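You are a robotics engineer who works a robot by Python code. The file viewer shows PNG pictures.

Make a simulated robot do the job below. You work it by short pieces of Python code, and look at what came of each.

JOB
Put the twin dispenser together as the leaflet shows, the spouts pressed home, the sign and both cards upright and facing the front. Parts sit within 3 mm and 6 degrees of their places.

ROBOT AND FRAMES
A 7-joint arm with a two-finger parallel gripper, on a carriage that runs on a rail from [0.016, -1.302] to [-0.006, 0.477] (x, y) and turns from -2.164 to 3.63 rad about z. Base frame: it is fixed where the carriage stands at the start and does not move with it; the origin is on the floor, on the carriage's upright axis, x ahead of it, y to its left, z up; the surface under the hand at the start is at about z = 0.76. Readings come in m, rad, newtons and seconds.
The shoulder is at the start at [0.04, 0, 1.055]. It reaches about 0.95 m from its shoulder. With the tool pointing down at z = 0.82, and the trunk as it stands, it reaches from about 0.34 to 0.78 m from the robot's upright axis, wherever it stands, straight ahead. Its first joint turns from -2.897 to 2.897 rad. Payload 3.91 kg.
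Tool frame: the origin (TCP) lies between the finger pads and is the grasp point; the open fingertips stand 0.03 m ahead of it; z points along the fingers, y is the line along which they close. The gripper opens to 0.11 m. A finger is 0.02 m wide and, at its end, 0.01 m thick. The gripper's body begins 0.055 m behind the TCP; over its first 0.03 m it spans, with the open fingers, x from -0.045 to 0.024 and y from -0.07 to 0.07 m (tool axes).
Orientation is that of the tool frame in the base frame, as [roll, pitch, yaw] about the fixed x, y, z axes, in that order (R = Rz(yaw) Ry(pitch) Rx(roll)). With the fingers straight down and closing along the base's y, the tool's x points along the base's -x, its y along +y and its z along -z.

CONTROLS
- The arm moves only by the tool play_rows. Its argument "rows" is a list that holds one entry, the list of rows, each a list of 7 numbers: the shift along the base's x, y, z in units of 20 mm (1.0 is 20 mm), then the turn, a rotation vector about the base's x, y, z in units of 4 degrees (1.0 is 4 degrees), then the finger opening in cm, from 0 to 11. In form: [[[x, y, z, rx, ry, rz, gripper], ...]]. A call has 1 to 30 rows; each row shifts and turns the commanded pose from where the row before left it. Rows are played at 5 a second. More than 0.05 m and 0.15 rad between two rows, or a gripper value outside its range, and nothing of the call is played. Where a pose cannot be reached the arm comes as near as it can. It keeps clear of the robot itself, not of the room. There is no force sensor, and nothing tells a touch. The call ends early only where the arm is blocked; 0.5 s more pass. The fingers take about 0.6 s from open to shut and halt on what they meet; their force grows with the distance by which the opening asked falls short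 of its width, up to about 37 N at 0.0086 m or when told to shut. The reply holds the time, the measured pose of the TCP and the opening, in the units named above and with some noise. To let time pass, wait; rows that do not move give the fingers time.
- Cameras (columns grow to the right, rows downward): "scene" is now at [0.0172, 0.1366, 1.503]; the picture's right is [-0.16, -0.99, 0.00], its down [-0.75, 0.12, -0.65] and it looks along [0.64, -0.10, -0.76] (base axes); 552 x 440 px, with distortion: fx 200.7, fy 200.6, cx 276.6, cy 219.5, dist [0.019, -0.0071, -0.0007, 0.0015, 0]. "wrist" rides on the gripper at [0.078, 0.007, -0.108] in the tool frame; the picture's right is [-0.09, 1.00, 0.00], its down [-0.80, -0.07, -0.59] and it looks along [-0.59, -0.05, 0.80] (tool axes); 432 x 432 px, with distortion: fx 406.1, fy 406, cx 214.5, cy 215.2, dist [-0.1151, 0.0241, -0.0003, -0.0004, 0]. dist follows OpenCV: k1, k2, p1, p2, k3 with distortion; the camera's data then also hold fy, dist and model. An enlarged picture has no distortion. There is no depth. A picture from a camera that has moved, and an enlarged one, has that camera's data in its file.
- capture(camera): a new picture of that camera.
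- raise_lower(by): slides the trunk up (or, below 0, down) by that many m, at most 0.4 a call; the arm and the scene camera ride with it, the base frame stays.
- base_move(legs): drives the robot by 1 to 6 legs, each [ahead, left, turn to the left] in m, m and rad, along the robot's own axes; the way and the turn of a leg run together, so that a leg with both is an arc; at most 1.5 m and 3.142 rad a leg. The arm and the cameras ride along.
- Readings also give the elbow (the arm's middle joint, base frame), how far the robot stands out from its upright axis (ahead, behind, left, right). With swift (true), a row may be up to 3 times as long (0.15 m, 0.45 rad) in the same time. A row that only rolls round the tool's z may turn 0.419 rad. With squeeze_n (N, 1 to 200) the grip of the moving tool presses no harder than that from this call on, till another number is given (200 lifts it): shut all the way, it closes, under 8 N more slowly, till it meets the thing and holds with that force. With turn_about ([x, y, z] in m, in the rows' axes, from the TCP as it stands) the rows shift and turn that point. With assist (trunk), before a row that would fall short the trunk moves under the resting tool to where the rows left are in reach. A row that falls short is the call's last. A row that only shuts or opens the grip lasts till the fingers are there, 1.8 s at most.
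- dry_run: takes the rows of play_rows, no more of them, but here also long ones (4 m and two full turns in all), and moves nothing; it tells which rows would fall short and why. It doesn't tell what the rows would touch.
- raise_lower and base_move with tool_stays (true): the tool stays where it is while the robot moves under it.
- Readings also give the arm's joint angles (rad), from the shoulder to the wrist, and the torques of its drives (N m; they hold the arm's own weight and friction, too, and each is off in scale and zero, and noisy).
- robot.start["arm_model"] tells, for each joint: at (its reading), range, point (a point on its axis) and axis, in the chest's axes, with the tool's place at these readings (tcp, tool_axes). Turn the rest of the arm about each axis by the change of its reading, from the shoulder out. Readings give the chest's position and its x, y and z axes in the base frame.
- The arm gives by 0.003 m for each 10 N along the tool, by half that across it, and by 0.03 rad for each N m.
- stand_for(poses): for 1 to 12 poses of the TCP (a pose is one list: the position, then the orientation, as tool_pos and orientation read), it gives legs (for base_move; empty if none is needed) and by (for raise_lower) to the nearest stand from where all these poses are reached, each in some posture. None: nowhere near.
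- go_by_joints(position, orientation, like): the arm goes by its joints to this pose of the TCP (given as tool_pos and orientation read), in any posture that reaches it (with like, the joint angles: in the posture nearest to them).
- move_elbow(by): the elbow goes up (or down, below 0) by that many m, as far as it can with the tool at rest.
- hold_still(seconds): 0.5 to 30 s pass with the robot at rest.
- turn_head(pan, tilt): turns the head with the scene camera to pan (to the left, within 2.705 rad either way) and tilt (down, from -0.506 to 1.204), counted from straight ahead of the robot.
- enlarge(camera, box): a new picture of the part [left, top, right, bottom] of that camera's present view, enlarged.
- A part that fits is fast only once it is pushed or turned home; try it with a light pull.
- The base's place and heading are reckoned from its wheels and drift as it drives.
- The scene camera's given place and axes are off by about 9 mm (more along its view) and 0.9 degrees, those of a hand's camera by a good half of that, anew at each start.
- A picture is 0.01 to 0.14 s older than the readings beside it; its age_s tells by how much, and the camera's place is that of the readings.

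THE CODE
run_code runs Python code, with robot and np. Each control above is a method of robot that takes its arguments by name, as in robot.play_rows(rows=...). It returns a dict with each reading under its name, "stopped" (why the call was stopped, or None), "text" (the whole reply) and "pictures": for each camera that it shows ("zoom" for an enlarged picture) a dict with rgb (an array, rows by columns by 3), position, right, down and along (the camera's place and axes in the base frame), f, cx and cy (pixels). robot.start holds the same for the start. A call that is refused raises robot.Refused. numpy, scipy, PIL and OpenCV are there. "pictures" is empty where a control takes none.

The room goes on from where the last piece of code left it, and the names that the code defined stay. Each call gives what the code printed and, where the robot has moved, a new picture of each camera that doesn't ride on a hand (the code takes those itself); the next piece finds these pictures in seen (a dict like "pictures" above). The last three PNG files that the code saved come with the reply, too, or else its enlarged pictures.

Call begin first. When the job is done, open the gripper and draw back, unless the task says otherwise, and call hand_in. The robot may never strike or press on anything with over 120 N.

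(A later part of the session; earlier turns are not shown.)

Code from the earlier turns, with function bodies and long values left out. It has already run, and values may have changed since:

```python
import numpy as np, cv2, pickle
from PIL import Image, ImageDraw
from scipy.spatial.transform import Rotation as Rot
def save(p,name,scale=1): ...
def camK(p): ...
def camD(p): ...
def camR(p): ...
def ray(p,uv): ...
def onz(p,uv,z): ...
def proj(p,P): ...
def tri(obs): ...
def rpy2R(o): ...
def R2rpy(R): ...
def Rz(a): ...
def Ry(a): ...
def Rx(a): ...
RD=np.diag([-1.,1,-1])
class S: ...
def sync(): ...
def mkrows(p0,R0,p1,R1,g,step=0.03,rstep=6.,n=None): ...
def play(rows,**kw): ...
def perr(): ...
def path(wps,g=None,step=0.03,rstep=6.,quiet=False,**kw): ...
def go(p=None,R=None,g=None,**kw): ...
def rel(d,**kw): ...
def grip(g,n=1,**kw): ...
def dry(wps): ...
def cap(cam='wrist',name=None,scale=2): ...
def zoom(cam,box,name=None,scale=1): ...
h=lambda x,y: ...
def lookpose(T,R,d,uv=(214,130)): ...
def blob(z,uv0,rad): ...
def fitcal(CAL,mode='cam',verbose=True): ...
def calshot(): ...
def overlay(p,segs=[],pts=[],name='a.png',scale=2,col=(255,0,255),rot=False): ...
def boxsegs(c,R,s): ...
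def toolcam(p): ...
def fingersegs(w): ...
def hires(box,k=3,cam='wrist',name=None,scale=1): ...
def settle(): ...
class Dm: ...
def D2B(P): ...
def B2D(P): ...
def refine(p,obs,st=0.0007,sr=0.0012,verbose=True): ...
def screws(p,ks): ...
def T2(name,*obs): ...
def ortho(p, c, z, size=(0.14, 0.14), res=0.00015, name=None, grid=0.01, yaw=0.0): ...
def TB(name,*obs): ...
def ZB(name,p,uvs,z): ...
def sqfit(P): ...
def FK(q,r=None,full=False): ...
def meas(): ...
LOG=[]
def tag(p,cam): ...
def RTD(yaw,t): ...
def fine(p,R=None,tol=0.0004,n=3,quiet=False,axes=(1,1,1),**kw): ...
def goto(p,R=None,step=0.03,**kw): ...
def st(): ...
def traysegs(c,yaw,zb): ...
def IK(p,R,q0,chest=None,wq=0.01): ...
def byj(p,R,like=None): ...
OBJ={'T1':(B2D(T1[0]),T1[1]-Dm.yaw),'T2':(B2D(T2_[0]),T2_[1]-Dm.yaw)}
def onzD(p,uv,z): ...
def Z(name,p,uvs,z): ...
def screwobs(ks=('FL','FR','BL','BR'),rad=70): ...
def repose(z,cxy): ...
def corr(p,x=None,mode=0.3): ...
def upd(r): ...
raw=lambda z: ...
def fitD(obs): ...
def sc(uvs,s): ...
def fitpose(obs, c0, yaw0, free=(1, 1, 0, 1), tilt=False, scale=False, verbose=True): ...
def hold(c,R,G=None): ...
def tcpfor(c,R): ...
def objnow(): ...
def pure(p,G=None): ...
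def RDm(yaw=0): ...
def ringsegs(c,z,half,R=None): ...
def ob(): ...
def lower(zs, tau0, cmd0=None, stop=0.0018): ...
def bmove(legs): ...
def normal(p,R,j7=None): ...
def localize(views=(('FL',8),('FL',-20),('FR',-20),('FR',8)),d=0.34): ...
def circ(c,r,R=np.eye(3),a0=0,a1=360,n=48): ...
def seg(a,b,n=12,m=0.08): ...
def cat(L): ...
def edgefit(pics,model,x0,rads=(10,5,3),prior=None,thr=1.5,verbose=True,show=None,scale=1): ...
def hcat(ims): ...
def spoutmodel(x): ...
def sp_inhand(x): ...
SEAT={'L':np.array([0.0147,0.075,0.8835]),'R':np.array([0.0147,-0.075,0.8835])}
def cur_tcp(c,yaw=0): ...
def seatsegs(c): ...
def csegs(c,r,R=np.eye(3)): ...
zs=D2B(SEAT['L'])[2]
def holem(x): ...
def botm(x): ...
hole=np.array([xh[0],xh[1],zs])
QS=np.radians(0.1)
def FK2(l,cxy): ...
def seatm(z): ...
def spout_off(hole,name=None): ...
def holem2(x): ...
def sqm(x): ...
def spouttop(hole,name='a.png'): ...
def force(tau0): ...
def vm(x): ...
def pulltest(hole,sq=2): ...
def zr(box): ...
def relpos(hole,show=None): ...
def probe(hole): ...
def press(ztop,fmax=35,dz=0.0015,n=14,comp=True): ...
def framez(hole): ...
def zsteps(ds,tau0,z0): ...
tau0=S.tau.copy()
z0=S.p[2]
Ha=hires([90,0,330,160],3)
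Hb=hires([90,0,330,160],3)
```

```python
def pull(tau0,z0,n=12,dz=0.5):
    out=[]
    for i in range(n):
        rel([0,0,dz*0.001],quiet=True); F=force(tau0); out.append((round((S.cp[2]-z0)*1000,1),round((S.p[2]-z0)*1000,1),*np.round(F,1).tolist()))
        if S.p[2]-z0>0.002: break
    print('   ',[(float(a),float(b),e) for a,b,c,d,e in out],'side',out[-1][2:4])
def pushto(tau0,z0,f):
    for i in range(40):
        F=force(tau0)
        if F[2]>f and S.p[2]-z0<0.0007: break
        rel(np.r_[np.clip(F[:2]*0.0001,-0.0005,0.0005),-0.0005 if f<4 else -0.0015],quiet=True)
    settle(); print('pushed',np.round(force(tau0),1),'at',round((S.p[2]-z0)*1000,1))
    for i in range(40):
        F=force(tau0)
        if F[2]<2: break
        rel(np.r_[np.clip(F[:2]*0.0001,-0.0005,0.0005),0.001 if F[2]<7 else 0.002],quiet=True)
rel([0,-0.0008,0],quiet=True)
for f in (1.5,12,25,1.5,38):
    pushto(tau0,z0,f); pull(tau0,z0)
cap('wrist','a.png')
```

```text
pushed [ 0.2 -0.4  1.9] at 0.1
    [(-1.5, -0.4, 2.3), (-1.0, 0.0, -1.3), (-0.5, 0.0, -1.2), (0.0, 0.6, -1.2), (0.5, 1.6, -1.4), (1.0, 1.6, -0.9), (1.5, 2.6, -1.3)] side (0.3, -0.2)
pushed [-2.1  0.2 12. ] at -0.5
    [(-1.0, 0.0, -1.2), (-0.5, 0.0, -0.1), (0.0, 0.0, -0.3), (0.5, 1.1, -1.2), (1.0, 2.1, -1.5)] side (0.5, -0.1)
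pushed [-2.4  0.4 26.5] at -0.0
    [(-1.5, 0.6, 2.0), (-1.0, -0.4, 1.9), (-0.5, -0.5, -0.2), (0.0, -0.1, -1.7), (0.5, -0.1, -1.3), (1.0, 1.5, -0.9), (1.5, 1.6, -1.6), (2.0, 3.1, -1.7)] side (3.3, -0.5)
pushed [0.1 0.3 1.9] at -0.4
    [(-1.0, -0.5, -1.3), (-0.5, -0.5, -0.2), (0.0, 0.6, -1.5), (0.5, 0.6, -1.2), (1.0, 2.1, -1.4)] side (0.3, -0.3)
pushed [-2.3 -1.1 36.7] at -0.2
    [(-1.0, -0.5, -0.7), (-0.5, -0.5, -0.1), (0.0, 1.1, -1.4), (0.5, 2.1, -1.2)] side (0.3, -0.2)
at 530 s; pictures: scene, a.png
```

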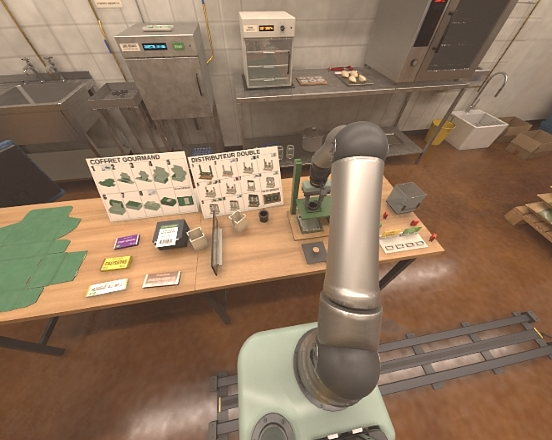

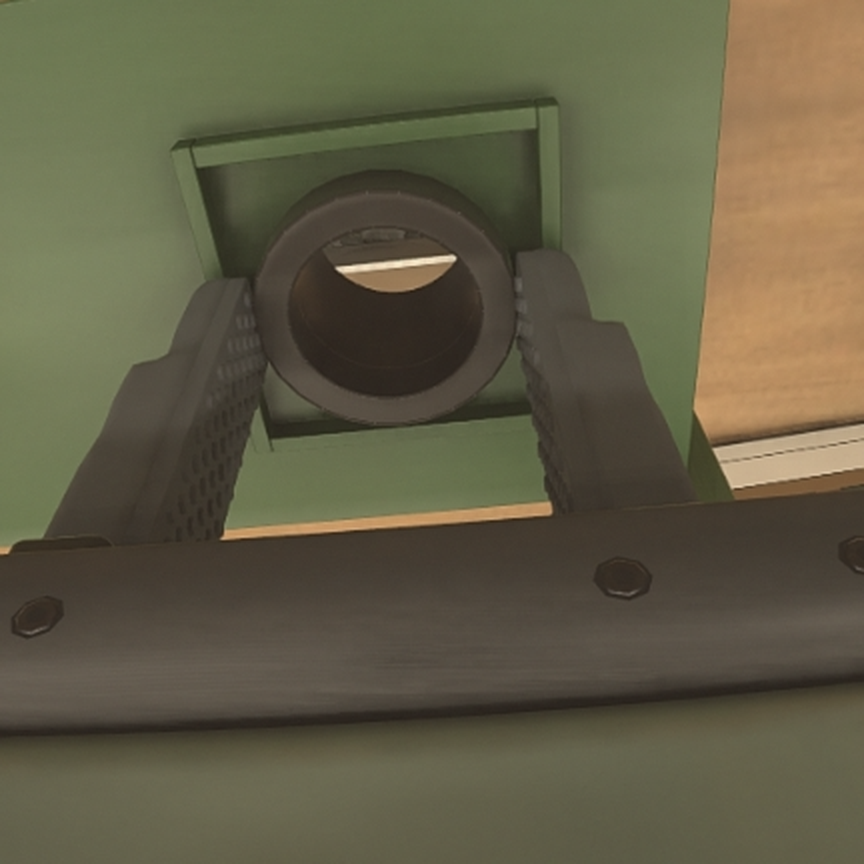

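```python
def lightpull(hole,fmax=4.5):
    grip(0.062,squeeze_n=200); goto(np.r_[hole[:2]-[0.0003,0.0003],hole[2]+0.0095+0.03],RD,step=0.005,n=2)
    tau0=S.tau.copy(); z0=S.p[2]; c0=S.cp.copy()
    grip(0.0,squeeze_n=12); out=[]
    for i in range(12):
        rel([0,0,0.0005],quiet=True); F=force(tau0); out.append((round((S.cp[2]-z0)*1000,1),round((S.p[2]-z0)*1000,1),*np.round(F,1).tolist()))
        if S.p[2]-z0>0.002 or F[2]<-fmax: break
    print('   ',[(float(a),float(b),e) for a,b,c,d,e in out],'side',out[-1][2:4])
    go(c0,quiet=True,step=0.002); grip(0.066,squeeze_n=200); rel([0,0,0.02],quiet=True,step=0.01)
rel([0,0,-0.0015],quiet=True); grip(0.062); rel([0,0,0.015],quiet=True,step=0.008)
grip(0.035); goto(np.r_[hole[:2],hole[2]+0.015+0.03],RD,step=0.008)
press(hole[2],fmax=38,dz=0.002,n=13)
lightpull(hole)
```

```text
grip 0.0621
grip 0.0351
fine err [ 0.25 -1.7   0.02] [ 0.02 -0.01 -0.16] cmd off [-0.   0.5 -0.6] w 0.0351
tip over ref 13.5 cmd 12.4 xy [ 0.2 -1.1] F [0.3 0.2 0.7] None
tip over ref 12.7 cmd 10.4 xy [ 0.3 -1.2] F [-1.3  0.6  6. ] None
tip over ref 12.9 cmd 8.4 xy [ 0.4 -1.2] F [-2.3  0.7 10.3] None
tip over ref 12.9 cmd 6.4 xy [ 0.7 -1.2] F [ 0.7  0.2 13.2] None
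tip over ref 12.5 cmd 4.4 xy [ 0.4 -1.2] F [-0.6  0.5 16.6] None
tip over ref 13.2 cmd 2.4 xy [ 1.1 -1.4] F [-2.3 -0.9 23. ] None
tip over ref 12.4 cmd 0.4 xy [ 0.9 -1.3] F [-3.1  0.7 27.1] None
tip over ref 13.0 cmd -1.6 xy [ 1.6 -1.7] F [-4.  -0.3 31.2] None
tip over ref 12.6 cmd -3.6 xy [ 1.3 -1.4] F [-1.2 -1.1 34.3] None
tip over ref 12.7 cmd -5.6 xy [ 1.7 -1.4] F [-2.7 -0.8 39.3] None
held [-2.1 -0.9 37.5] 12.7
grip 0.062
fine err [-0.05 -0.14  0.52] [ 0.05  0.07 -0.06] cmd off [0.  0.  0.1] w 0.062
grip 0.0496
    [(0.1, -0.1, 0.5), (0.6, -0.1, -3.2), (1.1, 0.9, -1.8), (1.6, 2.0, -0.2), (2.1, 2.5, 1.0)] side (-0.5, 0.4)
grip 0.0656
at 551 s; pictures: scene
```

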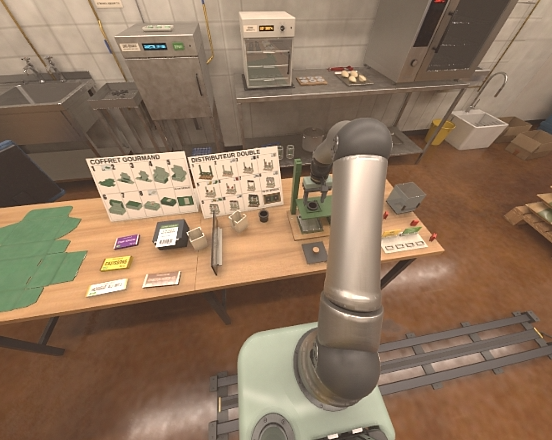

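```python
grip(0.035); goto(np.r_[hole[:2],hole[2]+0.015+0.03],RD,step=0.008)
press(hole[2],fmax=53,dz=0.003,n=11)
lightpull(hole)
```

```text
grip 0.0346
fine err [ 0.83  0.56 -1.  ] [ 0.09 -0.03 -0.23] cmd off [ 0.7  1.2 -1. ] w 0.0346
tip over ref 13.1 cmd 11.0 xy [0.7 0.1] F [-0.1  0.4  4.1] None
tip over ref 12.8 cmd 8.0 xy [0.8 0.1] F [ 0.4  0.3 12.2] None
tip over ref 13.1 cmd 5.0 xy [ 1.3 -0.1] F [-3.   2.5 16.4] None
tip over ref 12.7 cmd 2.0 xy [ 0.9 -0. ] F [-1.9  1.  22.9] None
tip over ref 12.5 cmd -1.0 xy [ 1.8 -0.2] F [-2.9  0.8 28.7] None
tip over ref 13.2 cmd -4.0 xy [ 2.1 -0.2] F [-2.3  0.9 38.1] None
tip over ref 12.9 cmd -7.0 xy [2.8 0.6] F [-3.5 -0.5 43.1] None
FK differs [ 0.0037  0.0015 -0.0005]
tip over ref 13.2 cmd -10.0 xy [2.9 0.7] F [-5.1 -0.7 50. ] None
tip over ref 12.8 cmd -13.0 xy [ 2.8 -0. ] F [-3.4  1.  55.7] None
held [-2.5  0.9 54. ] 12.7
grip 0.0615
fine err [ 0.73 -0.05 -0.11] [ 0.1  -0.03 -0.13] cmd off [ 0.4 -0.3 -1.2] w 0.0615
grip 0.0497
    [(-0.6, 0.1, -0.5), (-0.1, 0.1, -0.2), (0.4, 0.1, -1.7), (0.9, 1.1, -1.7), (1.4, 1.1, -1.3), (1.9, 2.2, -0.4)] side (-1.6, 1.6)
grip 0.0658
at 569 s; pictures: scene
```

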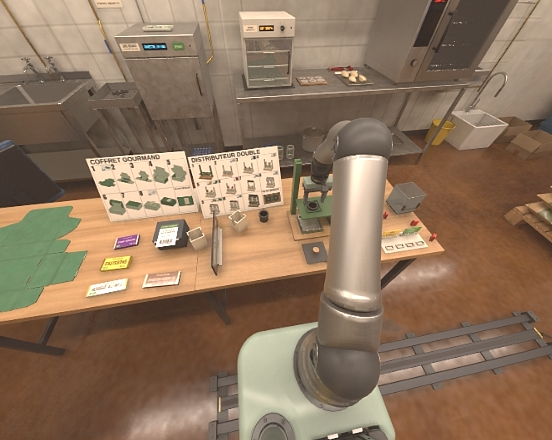

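```python
for off in ((0.0007,0.0017),(0.0007,-0.0017),(0.002,0.0)):
    grip(0.062); go(np.r_[hole[:2]+off,hole[2]+0.0085+0.03],RD,step=0.005,quiet=True); settle()
    tau0=S.tau.copy(); z0=S.p[2]; c0=S.cp.copy()
    grip(0.0,squeeze_n=200); settle(); print(np.round(force(tau0),1))
    pull(tau0,z0,n=8,dz=0.7); go(c0,quiet=True,step=0.002); grip(0.066); rel([0,0,0.012],quiet=True)
cap('wrist','a.png')
```

```text
grip 0.0619
grip 0.0493
[-0.6 -2.7  0.5]
    [(0.2, -0.1, 0.3), (0.9, 0.9, -1.1), (1.6, 0.9, -0.8), (2.3, 2.5, -0.7)] side (0.2, -3.0)
grip 0.066
grip 0.0623
grip 0.0492
[-0.   4.1  0.5]
    [(-0.2, 0.6, 0.7), (0.5, -0.0, -1.1), (1.2, -0.0, -0.8), (1.9, 1.0, -2.1), (2.6, 2.1, -2.2)] side (0.9, 2.6)
grip 0.0661
grip 0.062
grip 0.0491
[-0.2 -0.4  0.3]
    [(-0.2, 0.0, 0.3), (0.5, -0.1, -2.9), (1.2, 1.7, -1.0), (1.9, 2.1, -0.4)] side (-1.2, -1.1)
grip 0.0661
at 591 s; pictures: scene, a.png
```

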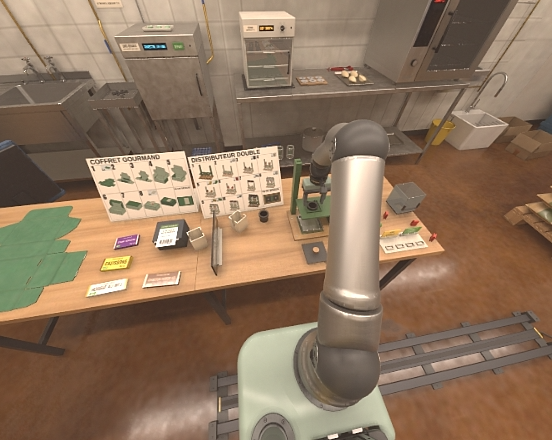

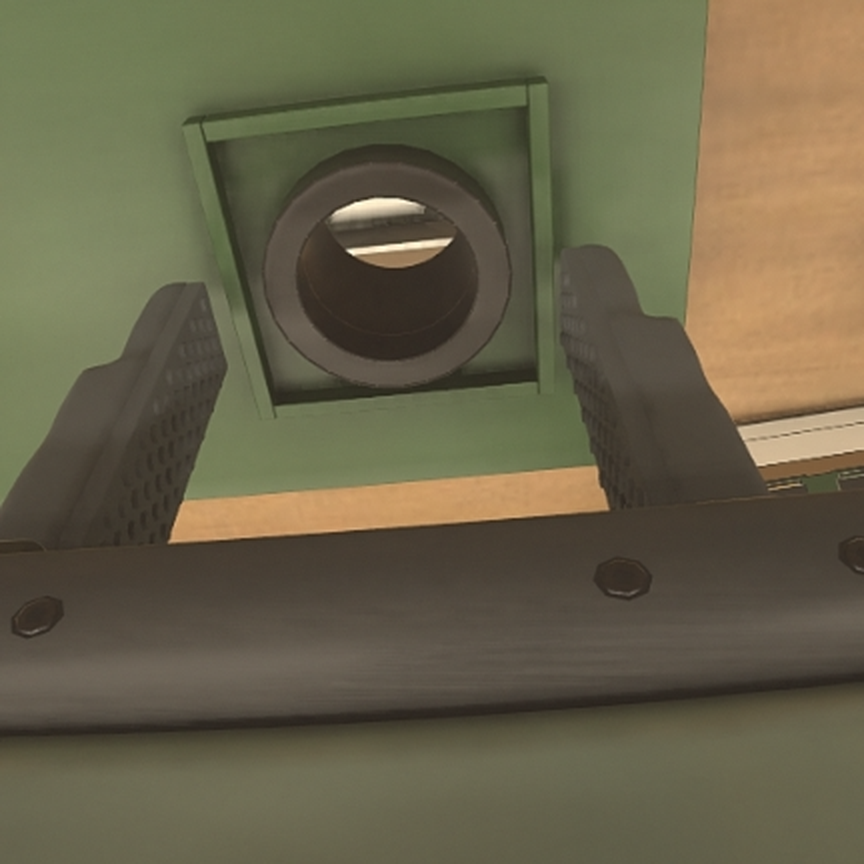

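```python
def probe2(hole):
    for sgn in (1,-1):
        grip(0.068,squeeze_n=200); goto(np.r_[hole[:2]+[0,-sgn*0.004],hole[2]+0.0095+0.03],RD,step=0.008,quiet=True,n=1)
        grip(0.052,squeeze_n=1); settle(); grip(0.068,squeeze_n=200)
        goto(np.r_[hole[:2],hole[2]+0.03+0.03],RD,step=0.008,quiet=True,n=1)
def firmpull(off=(0.0007,0.0017),dz=1.0):
    grip(0.062); go(np.r_[hole[:2]+off,hole[2]+0.0082+0.03],RD,step=0.005,quiet=True); settle()
    tau0=S.tau.copy(); z0=S.p[2]; c0=S.cp.copy()
    grip(0.0,squeeze_n=200); settle(); print(np.round(force(tau0),1))
    pull(tau0,z0,n=6,dz=dz); go(c0,quiet=True,step=0.002); grip(0.066); rel([0,0,0.012],quiet=True)
import io,contextlib
def quietly(f,*a,**k):
    b=io.StringIO()
    with contextlib.redirect_stdout(b): r=f(*a,**k)
    return b.getvalue()
quietly(probe2,hole); print('no press'); firmpull()
quietly(probe2,hole)
grip(0.035); goto(np.r_[hole[:2],hole[2]+0.015+0.03],RD,step=0.008)
print(quietly(press,hole[2],fmax=38,dz=0.002,n=13).splitlines()[-1])
quietly(probe2,hole); print('press'); firmpull()
```

```text
no press
grip 0.0618
grip 0.0492
[-0.1 -2.9  0. ]
    [(0.8, 0.4, -1.6), (1.8, 1.4, -2.0), (2.8, 2.5, -2.2)] side (0.2, -4.1)
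grip 0.066
grip 0.035
fine err [ 0.97 -0.19  0.52] [ 0.09 -0.02 -0.07] cmd off [ 1.8 -0.3  0. ] w 0.035
held [-2.4  0.9 41. ] 13.3
press
grip 0.0618
grip 0.0491
[-0.5 -2.8  0.6]
    [(0.3, -0.0, 0.4), (1.3, -0.1, -2.5), (2.3, 0.7, -7.0), (3.3, 4.1, -0.1)] side (-0.5, -2.2)
grip 0.0663
at 660 s; pictures: scene
```

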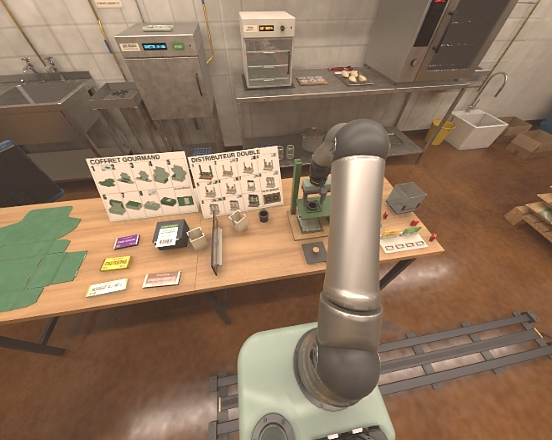

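```python
def dopress(hole,f=38):
    quietly(grip,0.035); quietly(goto,np.r_[hole[:2],hole[2]+0.015+0.03],RD,step=0.008)
    L=quietly(press,hole[2],fmax=f,dz=0.002,n=16).splitlines(); print(L[-2],L[-1])
print('A press, firm pull'); dopress(hole); firmpull()
print('A2 press, firm centred pull'); dopress(hole); firmpull(off=(-0.0003,-0.0003),dz=0.7)
print('C press, probe, light pull'); dopress(hole); quietly(probe2,hole); lightpull(hole,fmax=12)
```

```text
A press, firm pull
tip over ref 13.3 cmd -4.7 xy [ 1.  -0.2] F [-3.   0.8 38.7] None held [-2.3  0.6 37.2] 13.2
grip 0.0624
grip 0.0491
[-0.  -1.9 -0.5]
    [(0.8, -0.0, -0.5), (1.8, -0.1, -3.3), (2.8, 0.5, -2.5), (3.8, 3.0, -3.3)] side (0.5, -3.3)
grip 0.0662
A2 press, firm centred pull
tip over ref 12.8 cmd -5.5 xy [ 1.2 -0.4] F [-2.6  0.8 40.9] None held [-1.8  0.8 39.4] 12.8
grip 0.0621
grip 0.0492
[-0.3  0.   0.4]
    [(-0.0, 0.0, 0.4), (0.7, -0.6, -2.7), (1.4, -0.7, -5.5), (2.1, -0.7, -4.7), (2.8, 3.2, 0.2)] side (-0.2, -0.1)
grip 0.0661
C press, probe, light pull
tip over ref 12.7 cmd -4.7 xy [ 1.3 -0.4] F [-2.5  1.1 38.5] None held [-1.6  0.8 36.6] 12.7
grip 0.0621
fine err [-0.45  0.07 -0.59] [-0.03  0.    0.06] cmd off [0.1 0.  0.9] w 0.0621
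grip 0.0495
    [(2.0, 1.0, -0.7), (2.5, 1.0, -0.3), (3.0, 2.0, 0.5)] side (-0.2, -0.1)
grip 0.0655
at 725 s; pictures: scene
```

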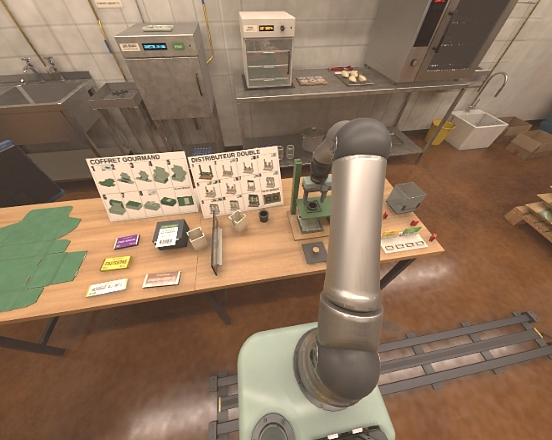

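```python
def watchpull(hole,sq,h=0.0083,rise=0.003,name='a.png'):
    grip(0.062,squeeze_n=200); go(np.r_[hole[:2]+[-0.0003,-0.0003],hole[2]+h+0.03],RD,step=0.005,quiet=True); settle()
    tau0=S.tau.copy(); z0=S.p[2]; c0=S.cp.copy()
    grip(0.0,squeeze_n=sq); settle(); print(np.round(force(tau0),1),'tip',(S.p[2]-0.03-hole[2])*1000)
    Ha=hires([90,40,330,160],3)
    for i in range(int(rise/0.0007)):
        rel([0,0,0.0007],quiet=True); print((round((S.cp[2]-z0)*1000,1),round((S.p[2]-z0)*1000,1),round(force(tau0)[2],1)),end=' ')
    Hb=hires([90,40,330,160],3)
    g=lambda H:H['rgb'].astype(float).mean(2); a,b=g(Ha),g(Hb); b=b*a.mean()/b.mean()
    d=np.stack([a,b,b],-1); d=((d-30)*2.2).clip(0,255).astype(np.uint8)
    Image.fromarray(np.vstack([np.hstack([Ha['rgb'],Hb['rgb']]),np.hstack([d,d*0])])).save(name)
    grip(0.066,squeeze_n=200); rel([0,0,0.015],quiet=True)
dopress(hole); watchpull(hole,1.5,name='a.png')
```

```text
tip over ref 13.2 cmd -4.3 xy [2.3 0.2] F [-2.4  0.6 38.5] None held [-1.5  0.4 36.8] 13.2
grip 0.0618
grip 0.0503
[ 1.1 -0.2  1.2] tip 7.937666793425224
(np.float64(1.0), np.float64(-0.1), np.float64(-2.3)) (np.float64(1.7), np.float64(-0.1), np.float64(-1.4)) (np.float64(2.4), np.float64(-0.2), np.float64(-4.9)) (np.float64(3.1), np.float64(0.7), np.float64(-7.5)) grip 0.0658
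at 741 s; pictures: scene, a.png
```

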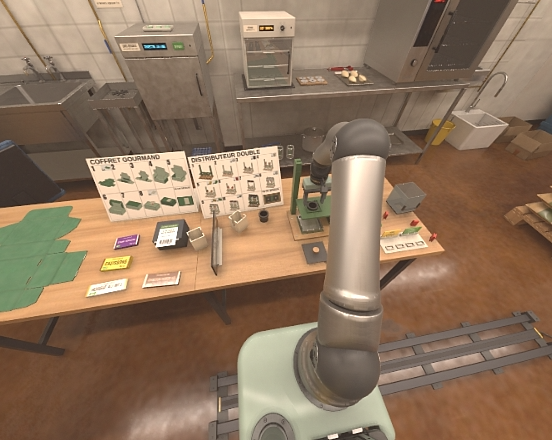

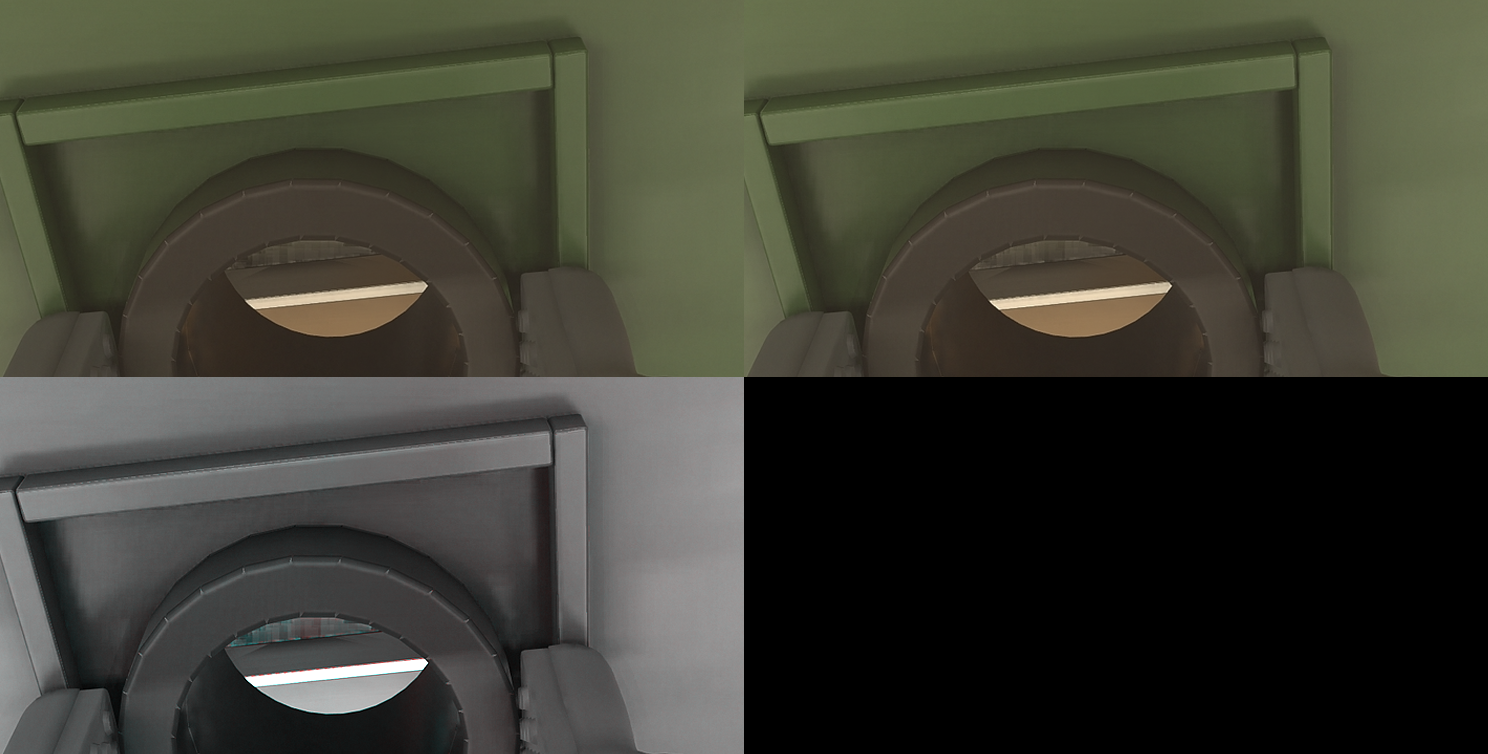

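```python
for rep in range(2):
    go(np.r_[hole[:2]+[-0.0003,-0.0003],hole[2]+0.0083+0.03],RD,step=0.005,quiet=True); settle()
    tau0=S.tau.copy(); z0=S.p[2]; settle(); settle(); print('open',end=''); pull(tau0,z0,n=5,dz=0.7); rel([0,0,0.015],quiet=True)
watchpull(hole,12,h=0.0098,rise=0.0022,name='a.png')
```

```text
open    [(1.1, 0.0, -0.1), (1.8, -0.1, -3.1), (2.5, 1.0, -3.2), (3.2, 2.0, -3.0)] side (0.4, -0.1)
open    [(1.1, -0.1, -2.8), (1.8, -0.1, -2.0), (2.5, 1.5, -3.1), (3.2, 2.5, -3.1)] side (0.4, 0.0)
grip 0.0621
grip 0.0498
[-0.  -0.1  0.4] tip 8.383226713887693
(np.float64(2.1), np.float64(-0.1), np.float64(-2.9)) (np.float64(2.8), np.float64(1.0), np.float64(-0.7)) (np.float64(3.5), np.float64(1.0), np.float64(0.3)) grip 0.0658
at 758 s; pictures: scene, a.png
```

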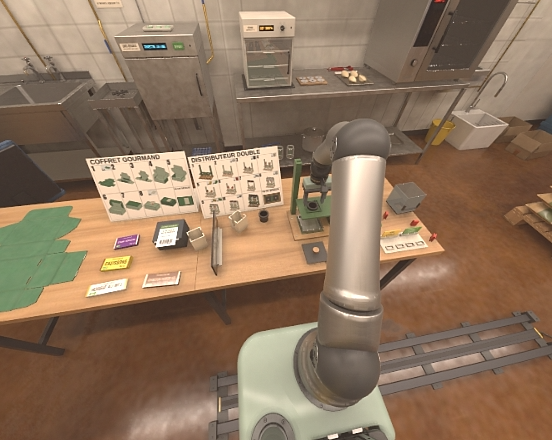

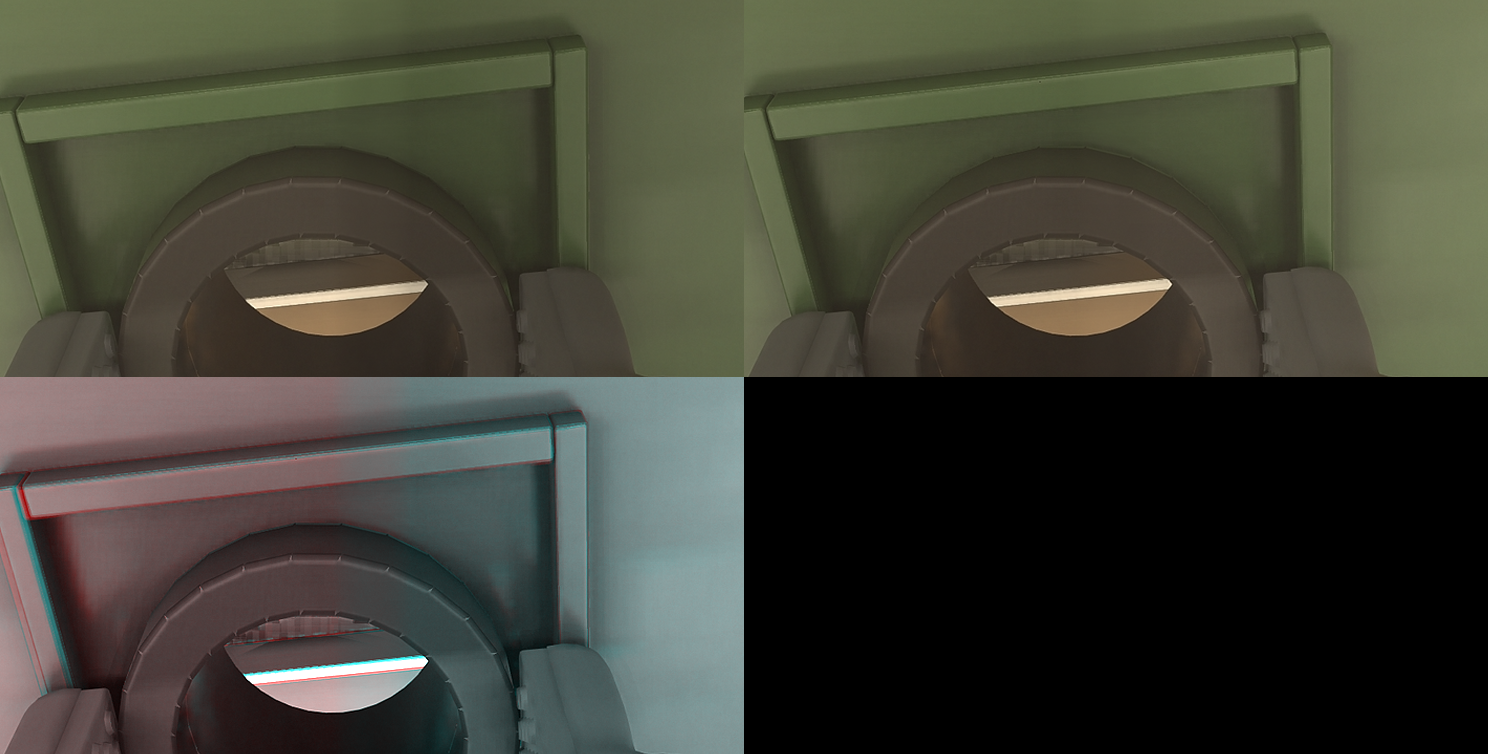

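```python
def finepull(hole):
    quietly(grip,0.062,squeeze_n=200); go(np.r_[hole[:2]+[-0.0003,-0.0003],hole[2]+0.0080+0.03],RD,step=0.005,quiet=True); settle()
    for i in range(3): rel([0,0,0.0007],quiet=True)
    settle(); T=[S.tau.copy()]; settle(); tau0=(S.tau+T[0])/2; z0=S.p[2]; c0=S.cp.copy()
    quietly(grip,0.0,squeeze_n=8); out=[(0,0,round(float(force(tau0)[2]),1))]
    for i in range(12):
        rel([0,0,0.00035],quiet=True); out.append((round(float(S.cp[2]-c0[2])*1000,1),round(float(S.p[2]-z0)*1000,1),round(float(force(tau0)[2]),1)))
        if S.p[2]-z0>0.0018: break
    print('tip',round((z0-0.03-hole[2])*1000,1),out)
    quietly(grip,0.066,squeeze_n=200); rel([0,0,0.012],quiet=True)
for f in (0,25,0,38,25):
    print('press',f)
    if f: dopress(hole,f)
    finepull(hole)
```

```text
press 0
tip 8.9 [(0, 0, -0.1), (0.3, 0.0, -0.1), (0.7, 0.0, 0.1), (1.0, 1.0, -0.8), (1.4, 1.0, -0.2), (1.7, 1.0, -0.2), (2.1, 1.0, -0.2), (2.4, 1.5, 0.1), (2.8, 2.6, -0.7)]
press 25
tip over ref 12.9 cmd 0.9 xy [ 0.5 -0.7] F [-3.3  1.2 29.4] None held [-0.5  0.6 28.9] 13.4
tip 9.4 [(0, 0, 0.3), (0.3, 0.0, -0.2), (0.7, 0.0, -0.4), (1.0, 0.0, -0.1), (1.4, -0.5, -0.5), (1.7, 0.5, -0.9), (2.1, 0.5, -0.5), (2.4, 0.5, -0.3), (2.8, 1.5, -0.7), (3.1, 1.5, -0.2), (3.5, 1.5, -0.1), (3.8, 2.6, -0.9)]
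press 0
tip 8.4 [(0, 0, -0.1), (0.3, 0.0, -0.1), (0.7, 1.0, -0.7), (1.0, 1.0, -0.4), (1.4, 1.0, -0.1), (1.7, 2.0, -1.0)]
press 38
tip over ref 12.8 cmd -4.3 xy [2.2 0.5] F [-3.3  0.9 40.6] None held [-2.4  0.7 38.9] 12.8
tip 8.4 [(0, 0, -0.6), (0.3, 0.0, -0.2), (0.7, 0.0, -0.3), (1.0, -0.5, -2.2), (1.4, 0.6, -1.3), (1.7, 1.1, -0.9), (2.1, 2.0, -0.6)]
press 25
tip over ref 12.8 cmd 2.8 xy [ 1.3 -0.4] F [-2.6  0.6 27.7] None held [-2.   0.5 26.1] 12.8
tip 8.0 [(0, 0, -1.1), (0.3, -0.3, -3.7), (0.7, -0.2, -3.4), (1.0, -0.2, -3.2), (1.4, 0.3, -3.6), (1.7, 0.4, -3.4), (2.1, 0.4, -3.0), (2.4, 1.9, -3.8)]
at 834 s; pictures: scene
```

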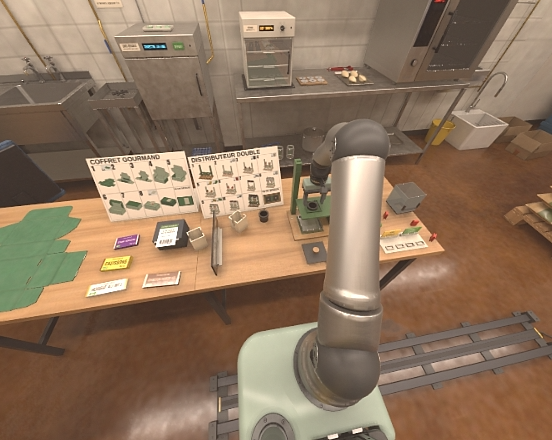

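```python
def show(t0,t1):
    L=[l for l in LOG if t0<=l['clock']<=t1]; b=L[0]
    for l in L: print(l['clock'],l['grip_width'],np.round((np.array(l['joint angles'])-b['joint angles'])/QS).astype(int),np.round(np.array(l['joint torques'])-b['joint torques'],1),round((FK2(l,S.cxy)[0][2]-0.03-hole[2])*1000,1),l['trunk travel left (down, up)'][0],l['chest position'][2])
    print()
show(476.5,484); show(735.5,741); show(741.5,746)
```

```text
477.7 0.0618 [0 0 0 0 0 0 0] [0. 0. 0. 0. 0. 0. 0.] 9.9 -0.547 1.1027
478.2 0.0618 [0 0 0 0 0 0 1] [ 0.2 -0.2 -0.   0.2  0.   0.  -0. ] 10.0 -0.547 1.1027
478.6 0.0618 [ 0  1  0  0  0 -1  1] [-0.   0.4 -0.1  0.3  0.  -0.  -0. ] 8.9 -0.547 1.1027
479.0 0.0618 [ 0  2  0 -3  0  0  1] [-0.1  0.6 -0.1  0.2  0.   0.1 -0. ] 9.4 -0.547 1.1027
479.4 0.0618 [-1  3  0 -3  0 -1  2] [ 0.   0.5 -0.2  0.4 -0.  -0.   0. ] 8.4 -0.547 1.1027
480.4 0.0494 [-1  3  0 -3  0 -1  2] [-1.1  0.3  2.   0.3  0.6  0.2 -0.1] 8.4 -0.547 1.1027
480.9 0.0494 [-1  3  0 -3  0  0  2] [-1.7  0.2  1.4  0.5  0.5  0.1 -0.1] 8.4 -0.547 1.1027
481.3 0.0494 [-1  3  0 -3  0  0  2] [-2.1 -1.6  1.   0.1  0.3  0.1  0. ] 8.3 -0.547 1.1026
481.7 0.0494 [-1  3  0 -3  0  0  2] [-1.6 -2.6  1.6 -0.3  0.5  0.2  0. ] 8.3 -0.547 1.1026
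482.1 0.0494 [-1  2  0 -2  0 -1  2] [-1.4 -3.8  1.5 -0.8  0.5  0.3 -0.1] 8.7 -0.547 1.1026
482.7 0.0494 [-4  0 -2 -3 -2  2  5] [-2.2 -0.4  1.6  0.3  0.6  0.2  0. ] 11.6 -0.547 1.1028
483.0 0.0494 [-4  0 -2 -3 -2  2  4] [-1.   1.2  1.6  0.2  0.6  0.  -0. ] 11.5 -0.547 1.1027
483.5 0.0494 [-2  1  0 -3 -1  2  2] [-0.3  0.5  0.9  0.2  0.3  0.1 -0. ] 10.4 -0.547 1.1027
484.0 0.0494 [-3  2 -1 -3 -1  1  3] [-1.6  0.7  1.3  0.6  0.4  0.1 -0. ] 9.4 -0.547 1.1027

735.7 0.0618 [0 0 0 0 0 0 0] [0. 0. 0. 0. 0. 0. 0.] 23.2 -0.547 1.1031
737.0 0.0618 [  1  14   0   2   0 -15  -2] [-0.2  0.4  0.2  0.2  0.  -0.3 -0. ] 8.0 -0.547 1.1031
737.5 0.0617 [  1  14   0   2   0 -15  -2] [ 0.1  0.3  0.4  0.1  0.1 -0.3 -0. ] 8.0 -0.547 1.1031
738.4 0.0503 [  1  14   0   2   0 -15  -2] [-0.1  0.9  0.   1.1  0.  -0.1  0. ] 7.9 -0.547 1.1031
738.9 0.0503 [  1  14   0   2   0 -15  -2] [-0.1  1.1  0.1  1.1  0.  -0.1 -0. ] 7.9 -0.547 1.1031
739.3 0.0503 [  1  14   0   2   0 -15  -2] [-0.  -0.9  0.1  0.7  0.   0.  -0. ] 7.9 -0.547 1.103
739.6 0.0503 [  1  14   0   2   0 -15  -2] [ 0.  -0.3  0.   0.5  0.   0.  -0. ] 7.9 -0.547 1.103
739.9 0.0503 [  1  14   0   2   0 -15  -2] [-0.1 -2.4  0.   0.2  0.   0.1 -0. ] 7.8 -0.547 1.103
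740.2 0.0503 [  1  13   0   2   0 -15  -2] [ 0.  -3.9  0.1 -0.6  0.   0.1 -0. ] 8.7 -0.547 1.103
740.8 0.0658 [  1  12   0   1   0 -13  -2] [ 0.2 -0.2 -0.2  0.5  0.   0.  -0. ] 10.4 -0.547 1.1032

741.5 0.0658 [0 0 0 0 0 0 0] [0. 0. 0. 0. 0. 0. 0.] 24.2 -0.547 1.1031
742.6 0.0657 [  0  15   0   2   0 -18   0] [-0.1  0.7 -0.1  1.6 -0.  -0.2  0. ] 8.0 -0.547 1.1031
743.1 0.0657 [  0  15   0   2   0 -18   0] [ 0.2  1.  -0.1  1.2 -0.  -0.1  0. ] 7.9 -0.547 1.1031
743.6 0.0657 [  0  15   0   2   0 -18   0] [ 0.2  0.9 -0.1  1.3 -0.  -0.1 -0. ] 7.9 -0.547 1.1031
744.1 0.0657 [  0  15   0   2   0 -18   0] [ 0.1  1.  -0.   1.1 -0.  -0.1 -0. ] 7.9 -0.547 1.1031
744.4 0.0657 [  0  15   0   2   0 -18   0] [ 0.2  1.  -0.1  1.2 -0.  -0.1 -0. ] 7.9 -0.547 1.1031
744.7 0.0658 [  0  15   0   2   0 -17   0] [ 0.  -0.7 -0.2  0.9 -0.   0.   0. ] 7.9 -0.547 1.103
745.2 0.0658 [  0  14   0   2   0 -16   0] [ 0.1 -0.8  0.1  0.5  0.  -0.1 -0. ] 9.0 -0.547 1.1031
745.7 0.0658 [  0  13   0   2   0 -15   0] [ 0.2 -0.7 -0.   0.6 -0.  -0.1 -0. ] 10.0 -0.547 1.1031
at 834 s; pictures: none, as the robot has not moved
```

```python
def wigglepress(hole,f=30,amp=0.004):
    quietly(grip,0.035); quietly(goto,np.r_[hole[:2],hole[2]+0.015+0.03],RD,step=0.008)
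    tau0=S.tau.copy(); c0=S.cp.copy()
    for i in range(16):
        F=force(tau0)
        if F[2]>f: break
        rel(np.r_[np.clip(F[:2]*0.00012,-0.001,0.001),-0.002],quiet=True)
    c1=S.cp.copy(); o=[np.round(force(tau0)).tolist()]
    for d in ((-1,0),(0,0),(0,1),(0,-1),(0,0)):
        go(c1+np.r_[np.array(d)*amp,0],quiet=True,step=0.001); o.append(np.round(force(tau0)).tolist())
    print('wiggle',o)
    go(c0,step=0.002,quiet=True); go(c0+[0,0,0.008],quiet=True)
def stdpull(hole,sq=8):
    quietly(grip,0.062,squeeze_n=200); go(np.r_[hole[:2]+[-0.0003,-0.0003],hole[2]+0.0092+0.03],RD,step=0.005,quiet=True); settle()
    z0=S.p[2]; c0=S.cp.copy(); quietly(grip,0.0,squeeze_n=sq); out=[]; tau0=S.tau.copy()
    for i in range(10):
        rel([0,0,0.0006],quiet=True); out.append((round(float(S.p[2]-z0)*1000,1),round(float(force(tau0)[2]),1)))
        if S.p[2]-z0>0.0028: break
    print('tip',round((z0-0.03-hole[2])*1000,1),out)
    rel([0,0,-0.002],quiet=True); quietly(grip,0.066,squeeze_n=200); rel([0,0,0.012],quiet=True)
for k in range(3):
    wigglepress(hole); stdpull(hole)
print('no press'); stdpull(hole)
```

```text
wiggle [[-3.0, 1.0, 31.0], [7.0, 1.0, 28.0], [-3.0, 1.0, 30.0], [-4.0, -7.0, 29.0], [-5.0, 7.0, 30.0], [-3.0, 1.0, 29.0]]
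tip 7.9 [(-0.1, -3.1), (-0.1, -2.3), (0.4, -3.8), (0.4, -3.6), (1.4, -3.6), (2.0, -3.9), (3.5, -3.2)]
wiggle [[-2.0, 1.0, 36.0], [8.0, 0.0, 32.0], [-2.0, 0.0, 34.0], [0.0, -7.0, 33.0], [-3.0, 8.0, 34.0], [-1.0, 0.0, 31.0]]
tip 7.9 [(-0.1, -3.6), (0.4, -2.7), (0.4, -5.3), (0.4, -4.5), (0.4, -5.4), (0.4, -4.5), (2.5, -4.4), (2.4, -5.1), (3.4, -4.7)]
wiggle [[-4.0, 1.0, 33.0], [6.0, -2.0, 30.0], [-4.0, 0.0, 32.0], [-1.0, -8.0, 31.0], [-5.0, 9.0, 31.0], [-3.0, 2.0, 31.0]]
tip 8.4 [(-0.1, -3.3), (-0.2, -5.2), (-0.2, -4.6), (2.0, -4.9), (2.0, -4.0), (1.9, -5.2), (2.4, -4.9), (2.4, -5.4), (3.5, -4.8)]
no press
tip 8.4 [(-0.0, -0.2), (-0.0, -0.1), (-0.1, -2.7), (0.4, -2.3), (0.4, -2.3), (1.5, -2.9), (1.4, -1.8), (3.0, -2.1)]
at 913 s; pictures: scene
```

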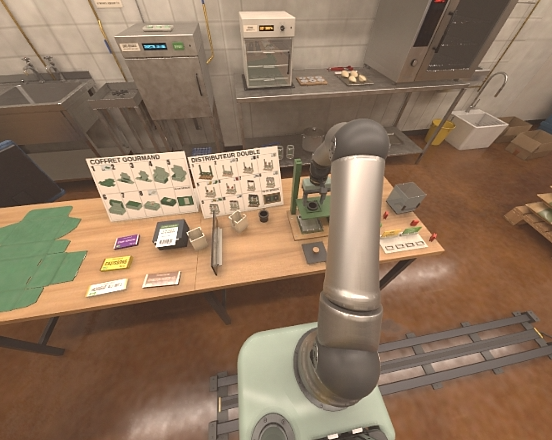

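```python
X=D2B(OBJ['S2'])
path([(np.r_[hole[:2],0.99],RD),([0.56,0.1,1.0],RD),([0.58,0.28,1.0],RD)],quiet=True); grip(0.075)
go([X[0],X[1],0.93],RD,quiet=True); goto(X+[0,0,0.06],RD); st()
H=hires([100,40,330,260],3)
x=edgefit([H],lambda x:[cat([circ([x[0],x[1],X[2]],0.025),circ([x[0],x[1],X[2]],0.018)])],X[:2],prior=[.003,.003],show='a.png'); print(X,S.p)
cap('wrist','b.png')
```

```text
grip 0.075
fine err [-0.63  1.58 -1.38] [ 0.   -0.02 -0.21] cmd off [-0.6 -0.7  1.4] w 0.075
q [-0.12   1.007  0.033  1.269 -0.037  0.866  0.166] tau [ -0.01 -25.71   0.78  -7.13  -0.04   0.01   0.13] elbow [0.3715, 0.2371, 1.2753] chest [-0.0024, 0.1923, 1.1023]
fit [0.6708 0.279 ] n 96 med mm 0.065 inl 0.84
[0.6722 0.2797 0.8052] [0.6716 0.2813 0.8639]
at 920 s; pictures: scene, a.png, b.png
```

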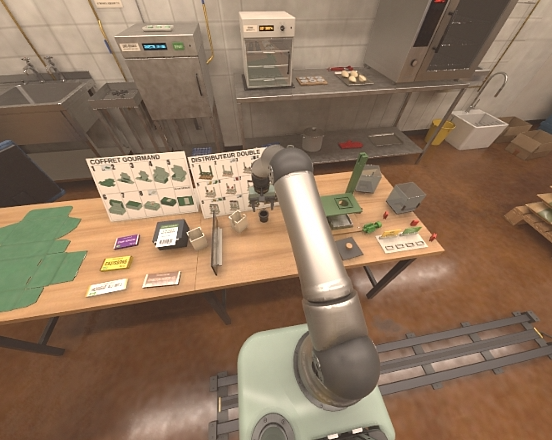

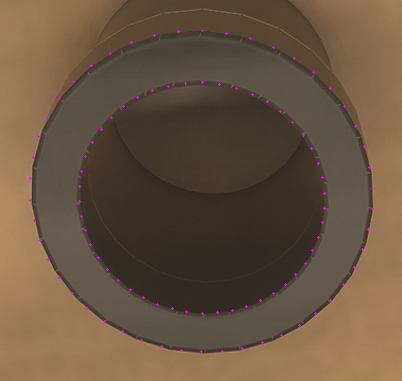

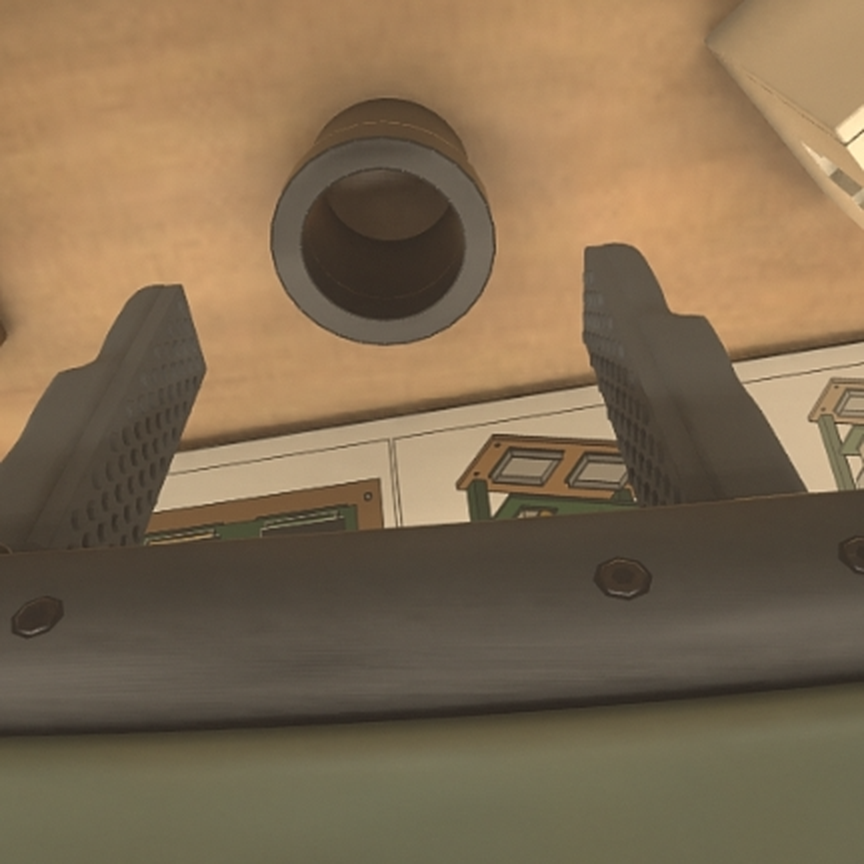

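```python
pg=np.r_[x,0.8055+0.0262]
goto(pg,RD,step=0.01,n=4); grip(0.0,squeeze_n=200); settle(); G0=(S.p.copy(),S.R.copy())
rel([0,0,0.03],step=0.01); settle(); print(S.w)
H=hires([100,0,330,260],3)
def sp_inhand(x):
    R=Rot.from_rotvec([x[3],x[4],0]).as_matrix(); c=x[:3]
    return [cat([circ(c,0.025,R,-70,70,24),circ(c,0.025,R,110,250,24),circ(c,0.018,R),circ(c-R@[0,0,0.046],0.022,R,130,230,20),circ(c-R@[0,0,0.046],0.0175,R,-50,50,20)])]
x1=edgefit([pure(H,G0)],sp_inhand,[*pg[:2],0.8055,0,0],prior=[.003,.003,.001,.02,.02],show='b.png',scale=1.3); print(G0[0]-x1[:3])
Rs=Rot.from_rotvec([x1[3],x1[4],0]).as_matrix(); hold(x1[:3]-Rs@[0,0,0.046],np.eye(3),G0)
path([([0.58,0.28,1.0],RD),([0.55,0.1,1.01],RD),([0.58,-0.09,1.0],RD),tcpfor(D2B(SEAT['R']+[0,0,0.03]),np.eye(3))]); settle(); st()
H=hires([40,0,400,250],3); Hp=pure(H); c,Ro=objnow()
xh=edgefit([Hp],holem,[*D2B(SEAT['R'])[:2],0.0226],rads=(12,7,4,3),prior=[.003,.003,.0005],show='a.png',scale=2); print(B2D([*xh[:2],zs]))
xb=edgefit([Hp],botm,[*c[:2],0.022,0.0174],rads=(8,4,3),prior=[.003,.003,.0005,.0005]); print(c)
```

```text
fine err [-0.1   0.25  0.21] [-0.02 -0.13 -0.1 ] cmd off [-0.7 -1.2  1.7] w 0.075
grip 0.049
at [0.6699 0.2797 0.8602] err mm [-0.2  1.8 -3.3] deg [ 0.03 -0.02  0.17] w 0.049
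0.049
fit [ 0.6718  0.2785  0.8044 -0.0005 -0.0168] n 125 med mm 0.115 inl 0.97
[-0.0007  0.0004  0.027 ]
in hand [-1.3 -0.4 73. ]
at [ 0.6101 -0.0865  0.9828] err mm [-0.3  2.6 -3. ] deg [-0.3  -0.07 -0.42] w 0.049
q [ 0.447  0.822 -0.014  1.264  0.017  1.052 -0.469] tau [ -0.42 -25.11   0.57  -7.46  -0.1    0.01   0.11] elbow [0.3127, 0.0592, 1.333] chest [-0.0024, 0.1921, 1.1023]
fit [ 0.6113 -0.0893  0.0225] n 40 med mm 0.05 inl 0.88
[ 0.0142 -0.0748  0.8835]
fit [ 0.6118 -0.0868  0.022   0.0175] n 60 med mm 0.041 inl 0.98
[ 0.6118 -0.0868  0.9108]
at 931 s; pictures: scene, b.png, a.png
```

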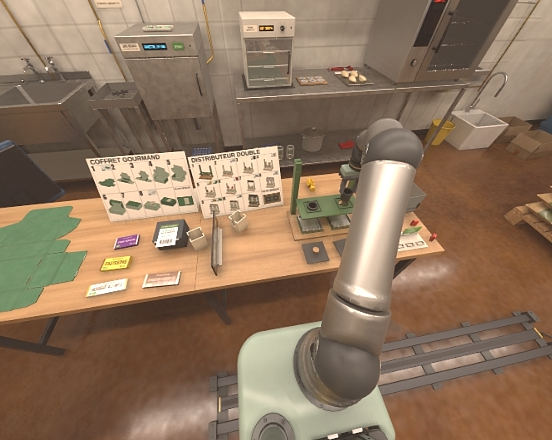

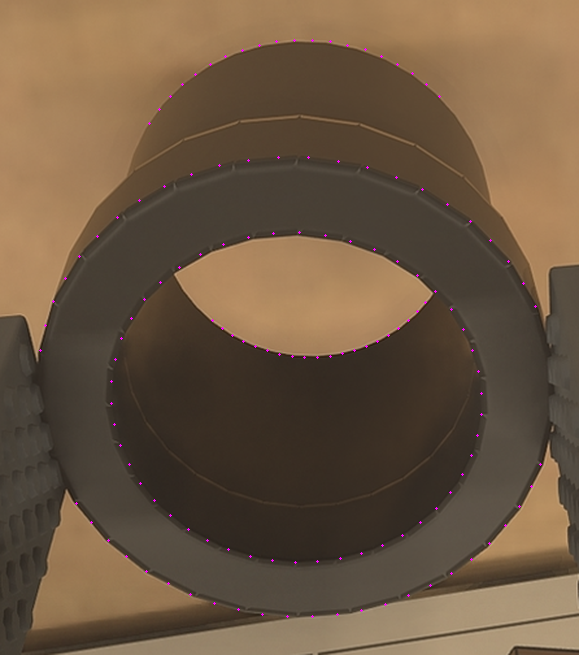

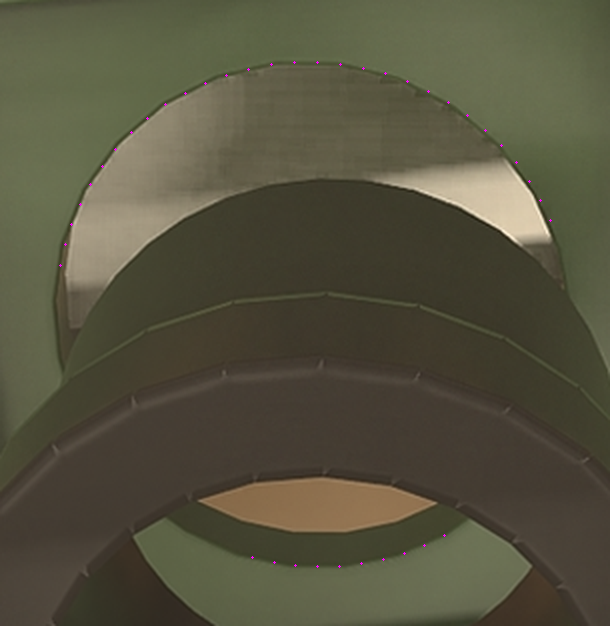

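```python
holeL=hole.copy(); holeR=np.array([xh[0],xh[1],zs])
def holeoff(h):
    H=pure(hires([90,0,330,130],3))
    x=edgefit([H],lambda x:[circ([x[0],x[1],zs],0.0224,a0=112,a1=248,n=40)],h[:2],rads=(6,4,3),prior=[.002,.002],show='a.png',scale=2,verbose=False)
    e=x-objnow()[0][:2]; print('off',np.round(e*1000,2),'h',round((objnow()[0][2]-zs)*1000,1)); return e
goto(*tcpfor(holeR+[0,0,0.004],np.eye(3)),step=0.008)
for i in range(5):
    e=holeoff(holeR)
    if np.linalg.norm(e)<0.0004: break
    rel(np.r_[e*0.8,0],quiet=True); settle()
tau0=S.tau.copy()
lower([0.8855,0.8835,0.882,0.880,0.877],tau0)
```

```text
fine err [-0.22  0.09 -0.04] [ 0.06 -0.12 -0.02] cmd off [-0.5 -2.6  2.3] w 0.049
off [0.01 0.04] h 4.0
want 885.5 obj [ 14.7 -74.9 886.4] lag 0.9 rot [ 0.01 -0.35 -0.02] dtau [-0.3  0.2 -0.   0.3 -0.  -0.   0. ]
want 883.5 obj [ 14.8 -75.  884.1] lag 0.6 rot [ 0.01 -0.35 -0.02] dtau [-0.5  0.  -0.   0.4 -0.  -0.1  0. ]
want 882.0 obj [ 14.2 -74.8 882.5] lag 0.5 rot [ 0.05 -0.26 -0.02] dtau [-0.4  0.1 -0.1  0.4 -0.  -0.1  0. ]
want 880.0 obj [ 14.8 -75.1 880.2] lag 0.2 rot [ 0.   -0.35 -0.02] dtau [-0.4 -0.  -0.1  0.4 -0.  -0.   0. ]
want 877.0 obj [ 14.7 -75.1 877.4] lag 0.4 rot [-0.   -0.35 -0.03] dtau [-0.4 -0.1 -0.1  0.3 -0.  -0.   0. ]
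at 939 s; pictures: scene, a.png
```

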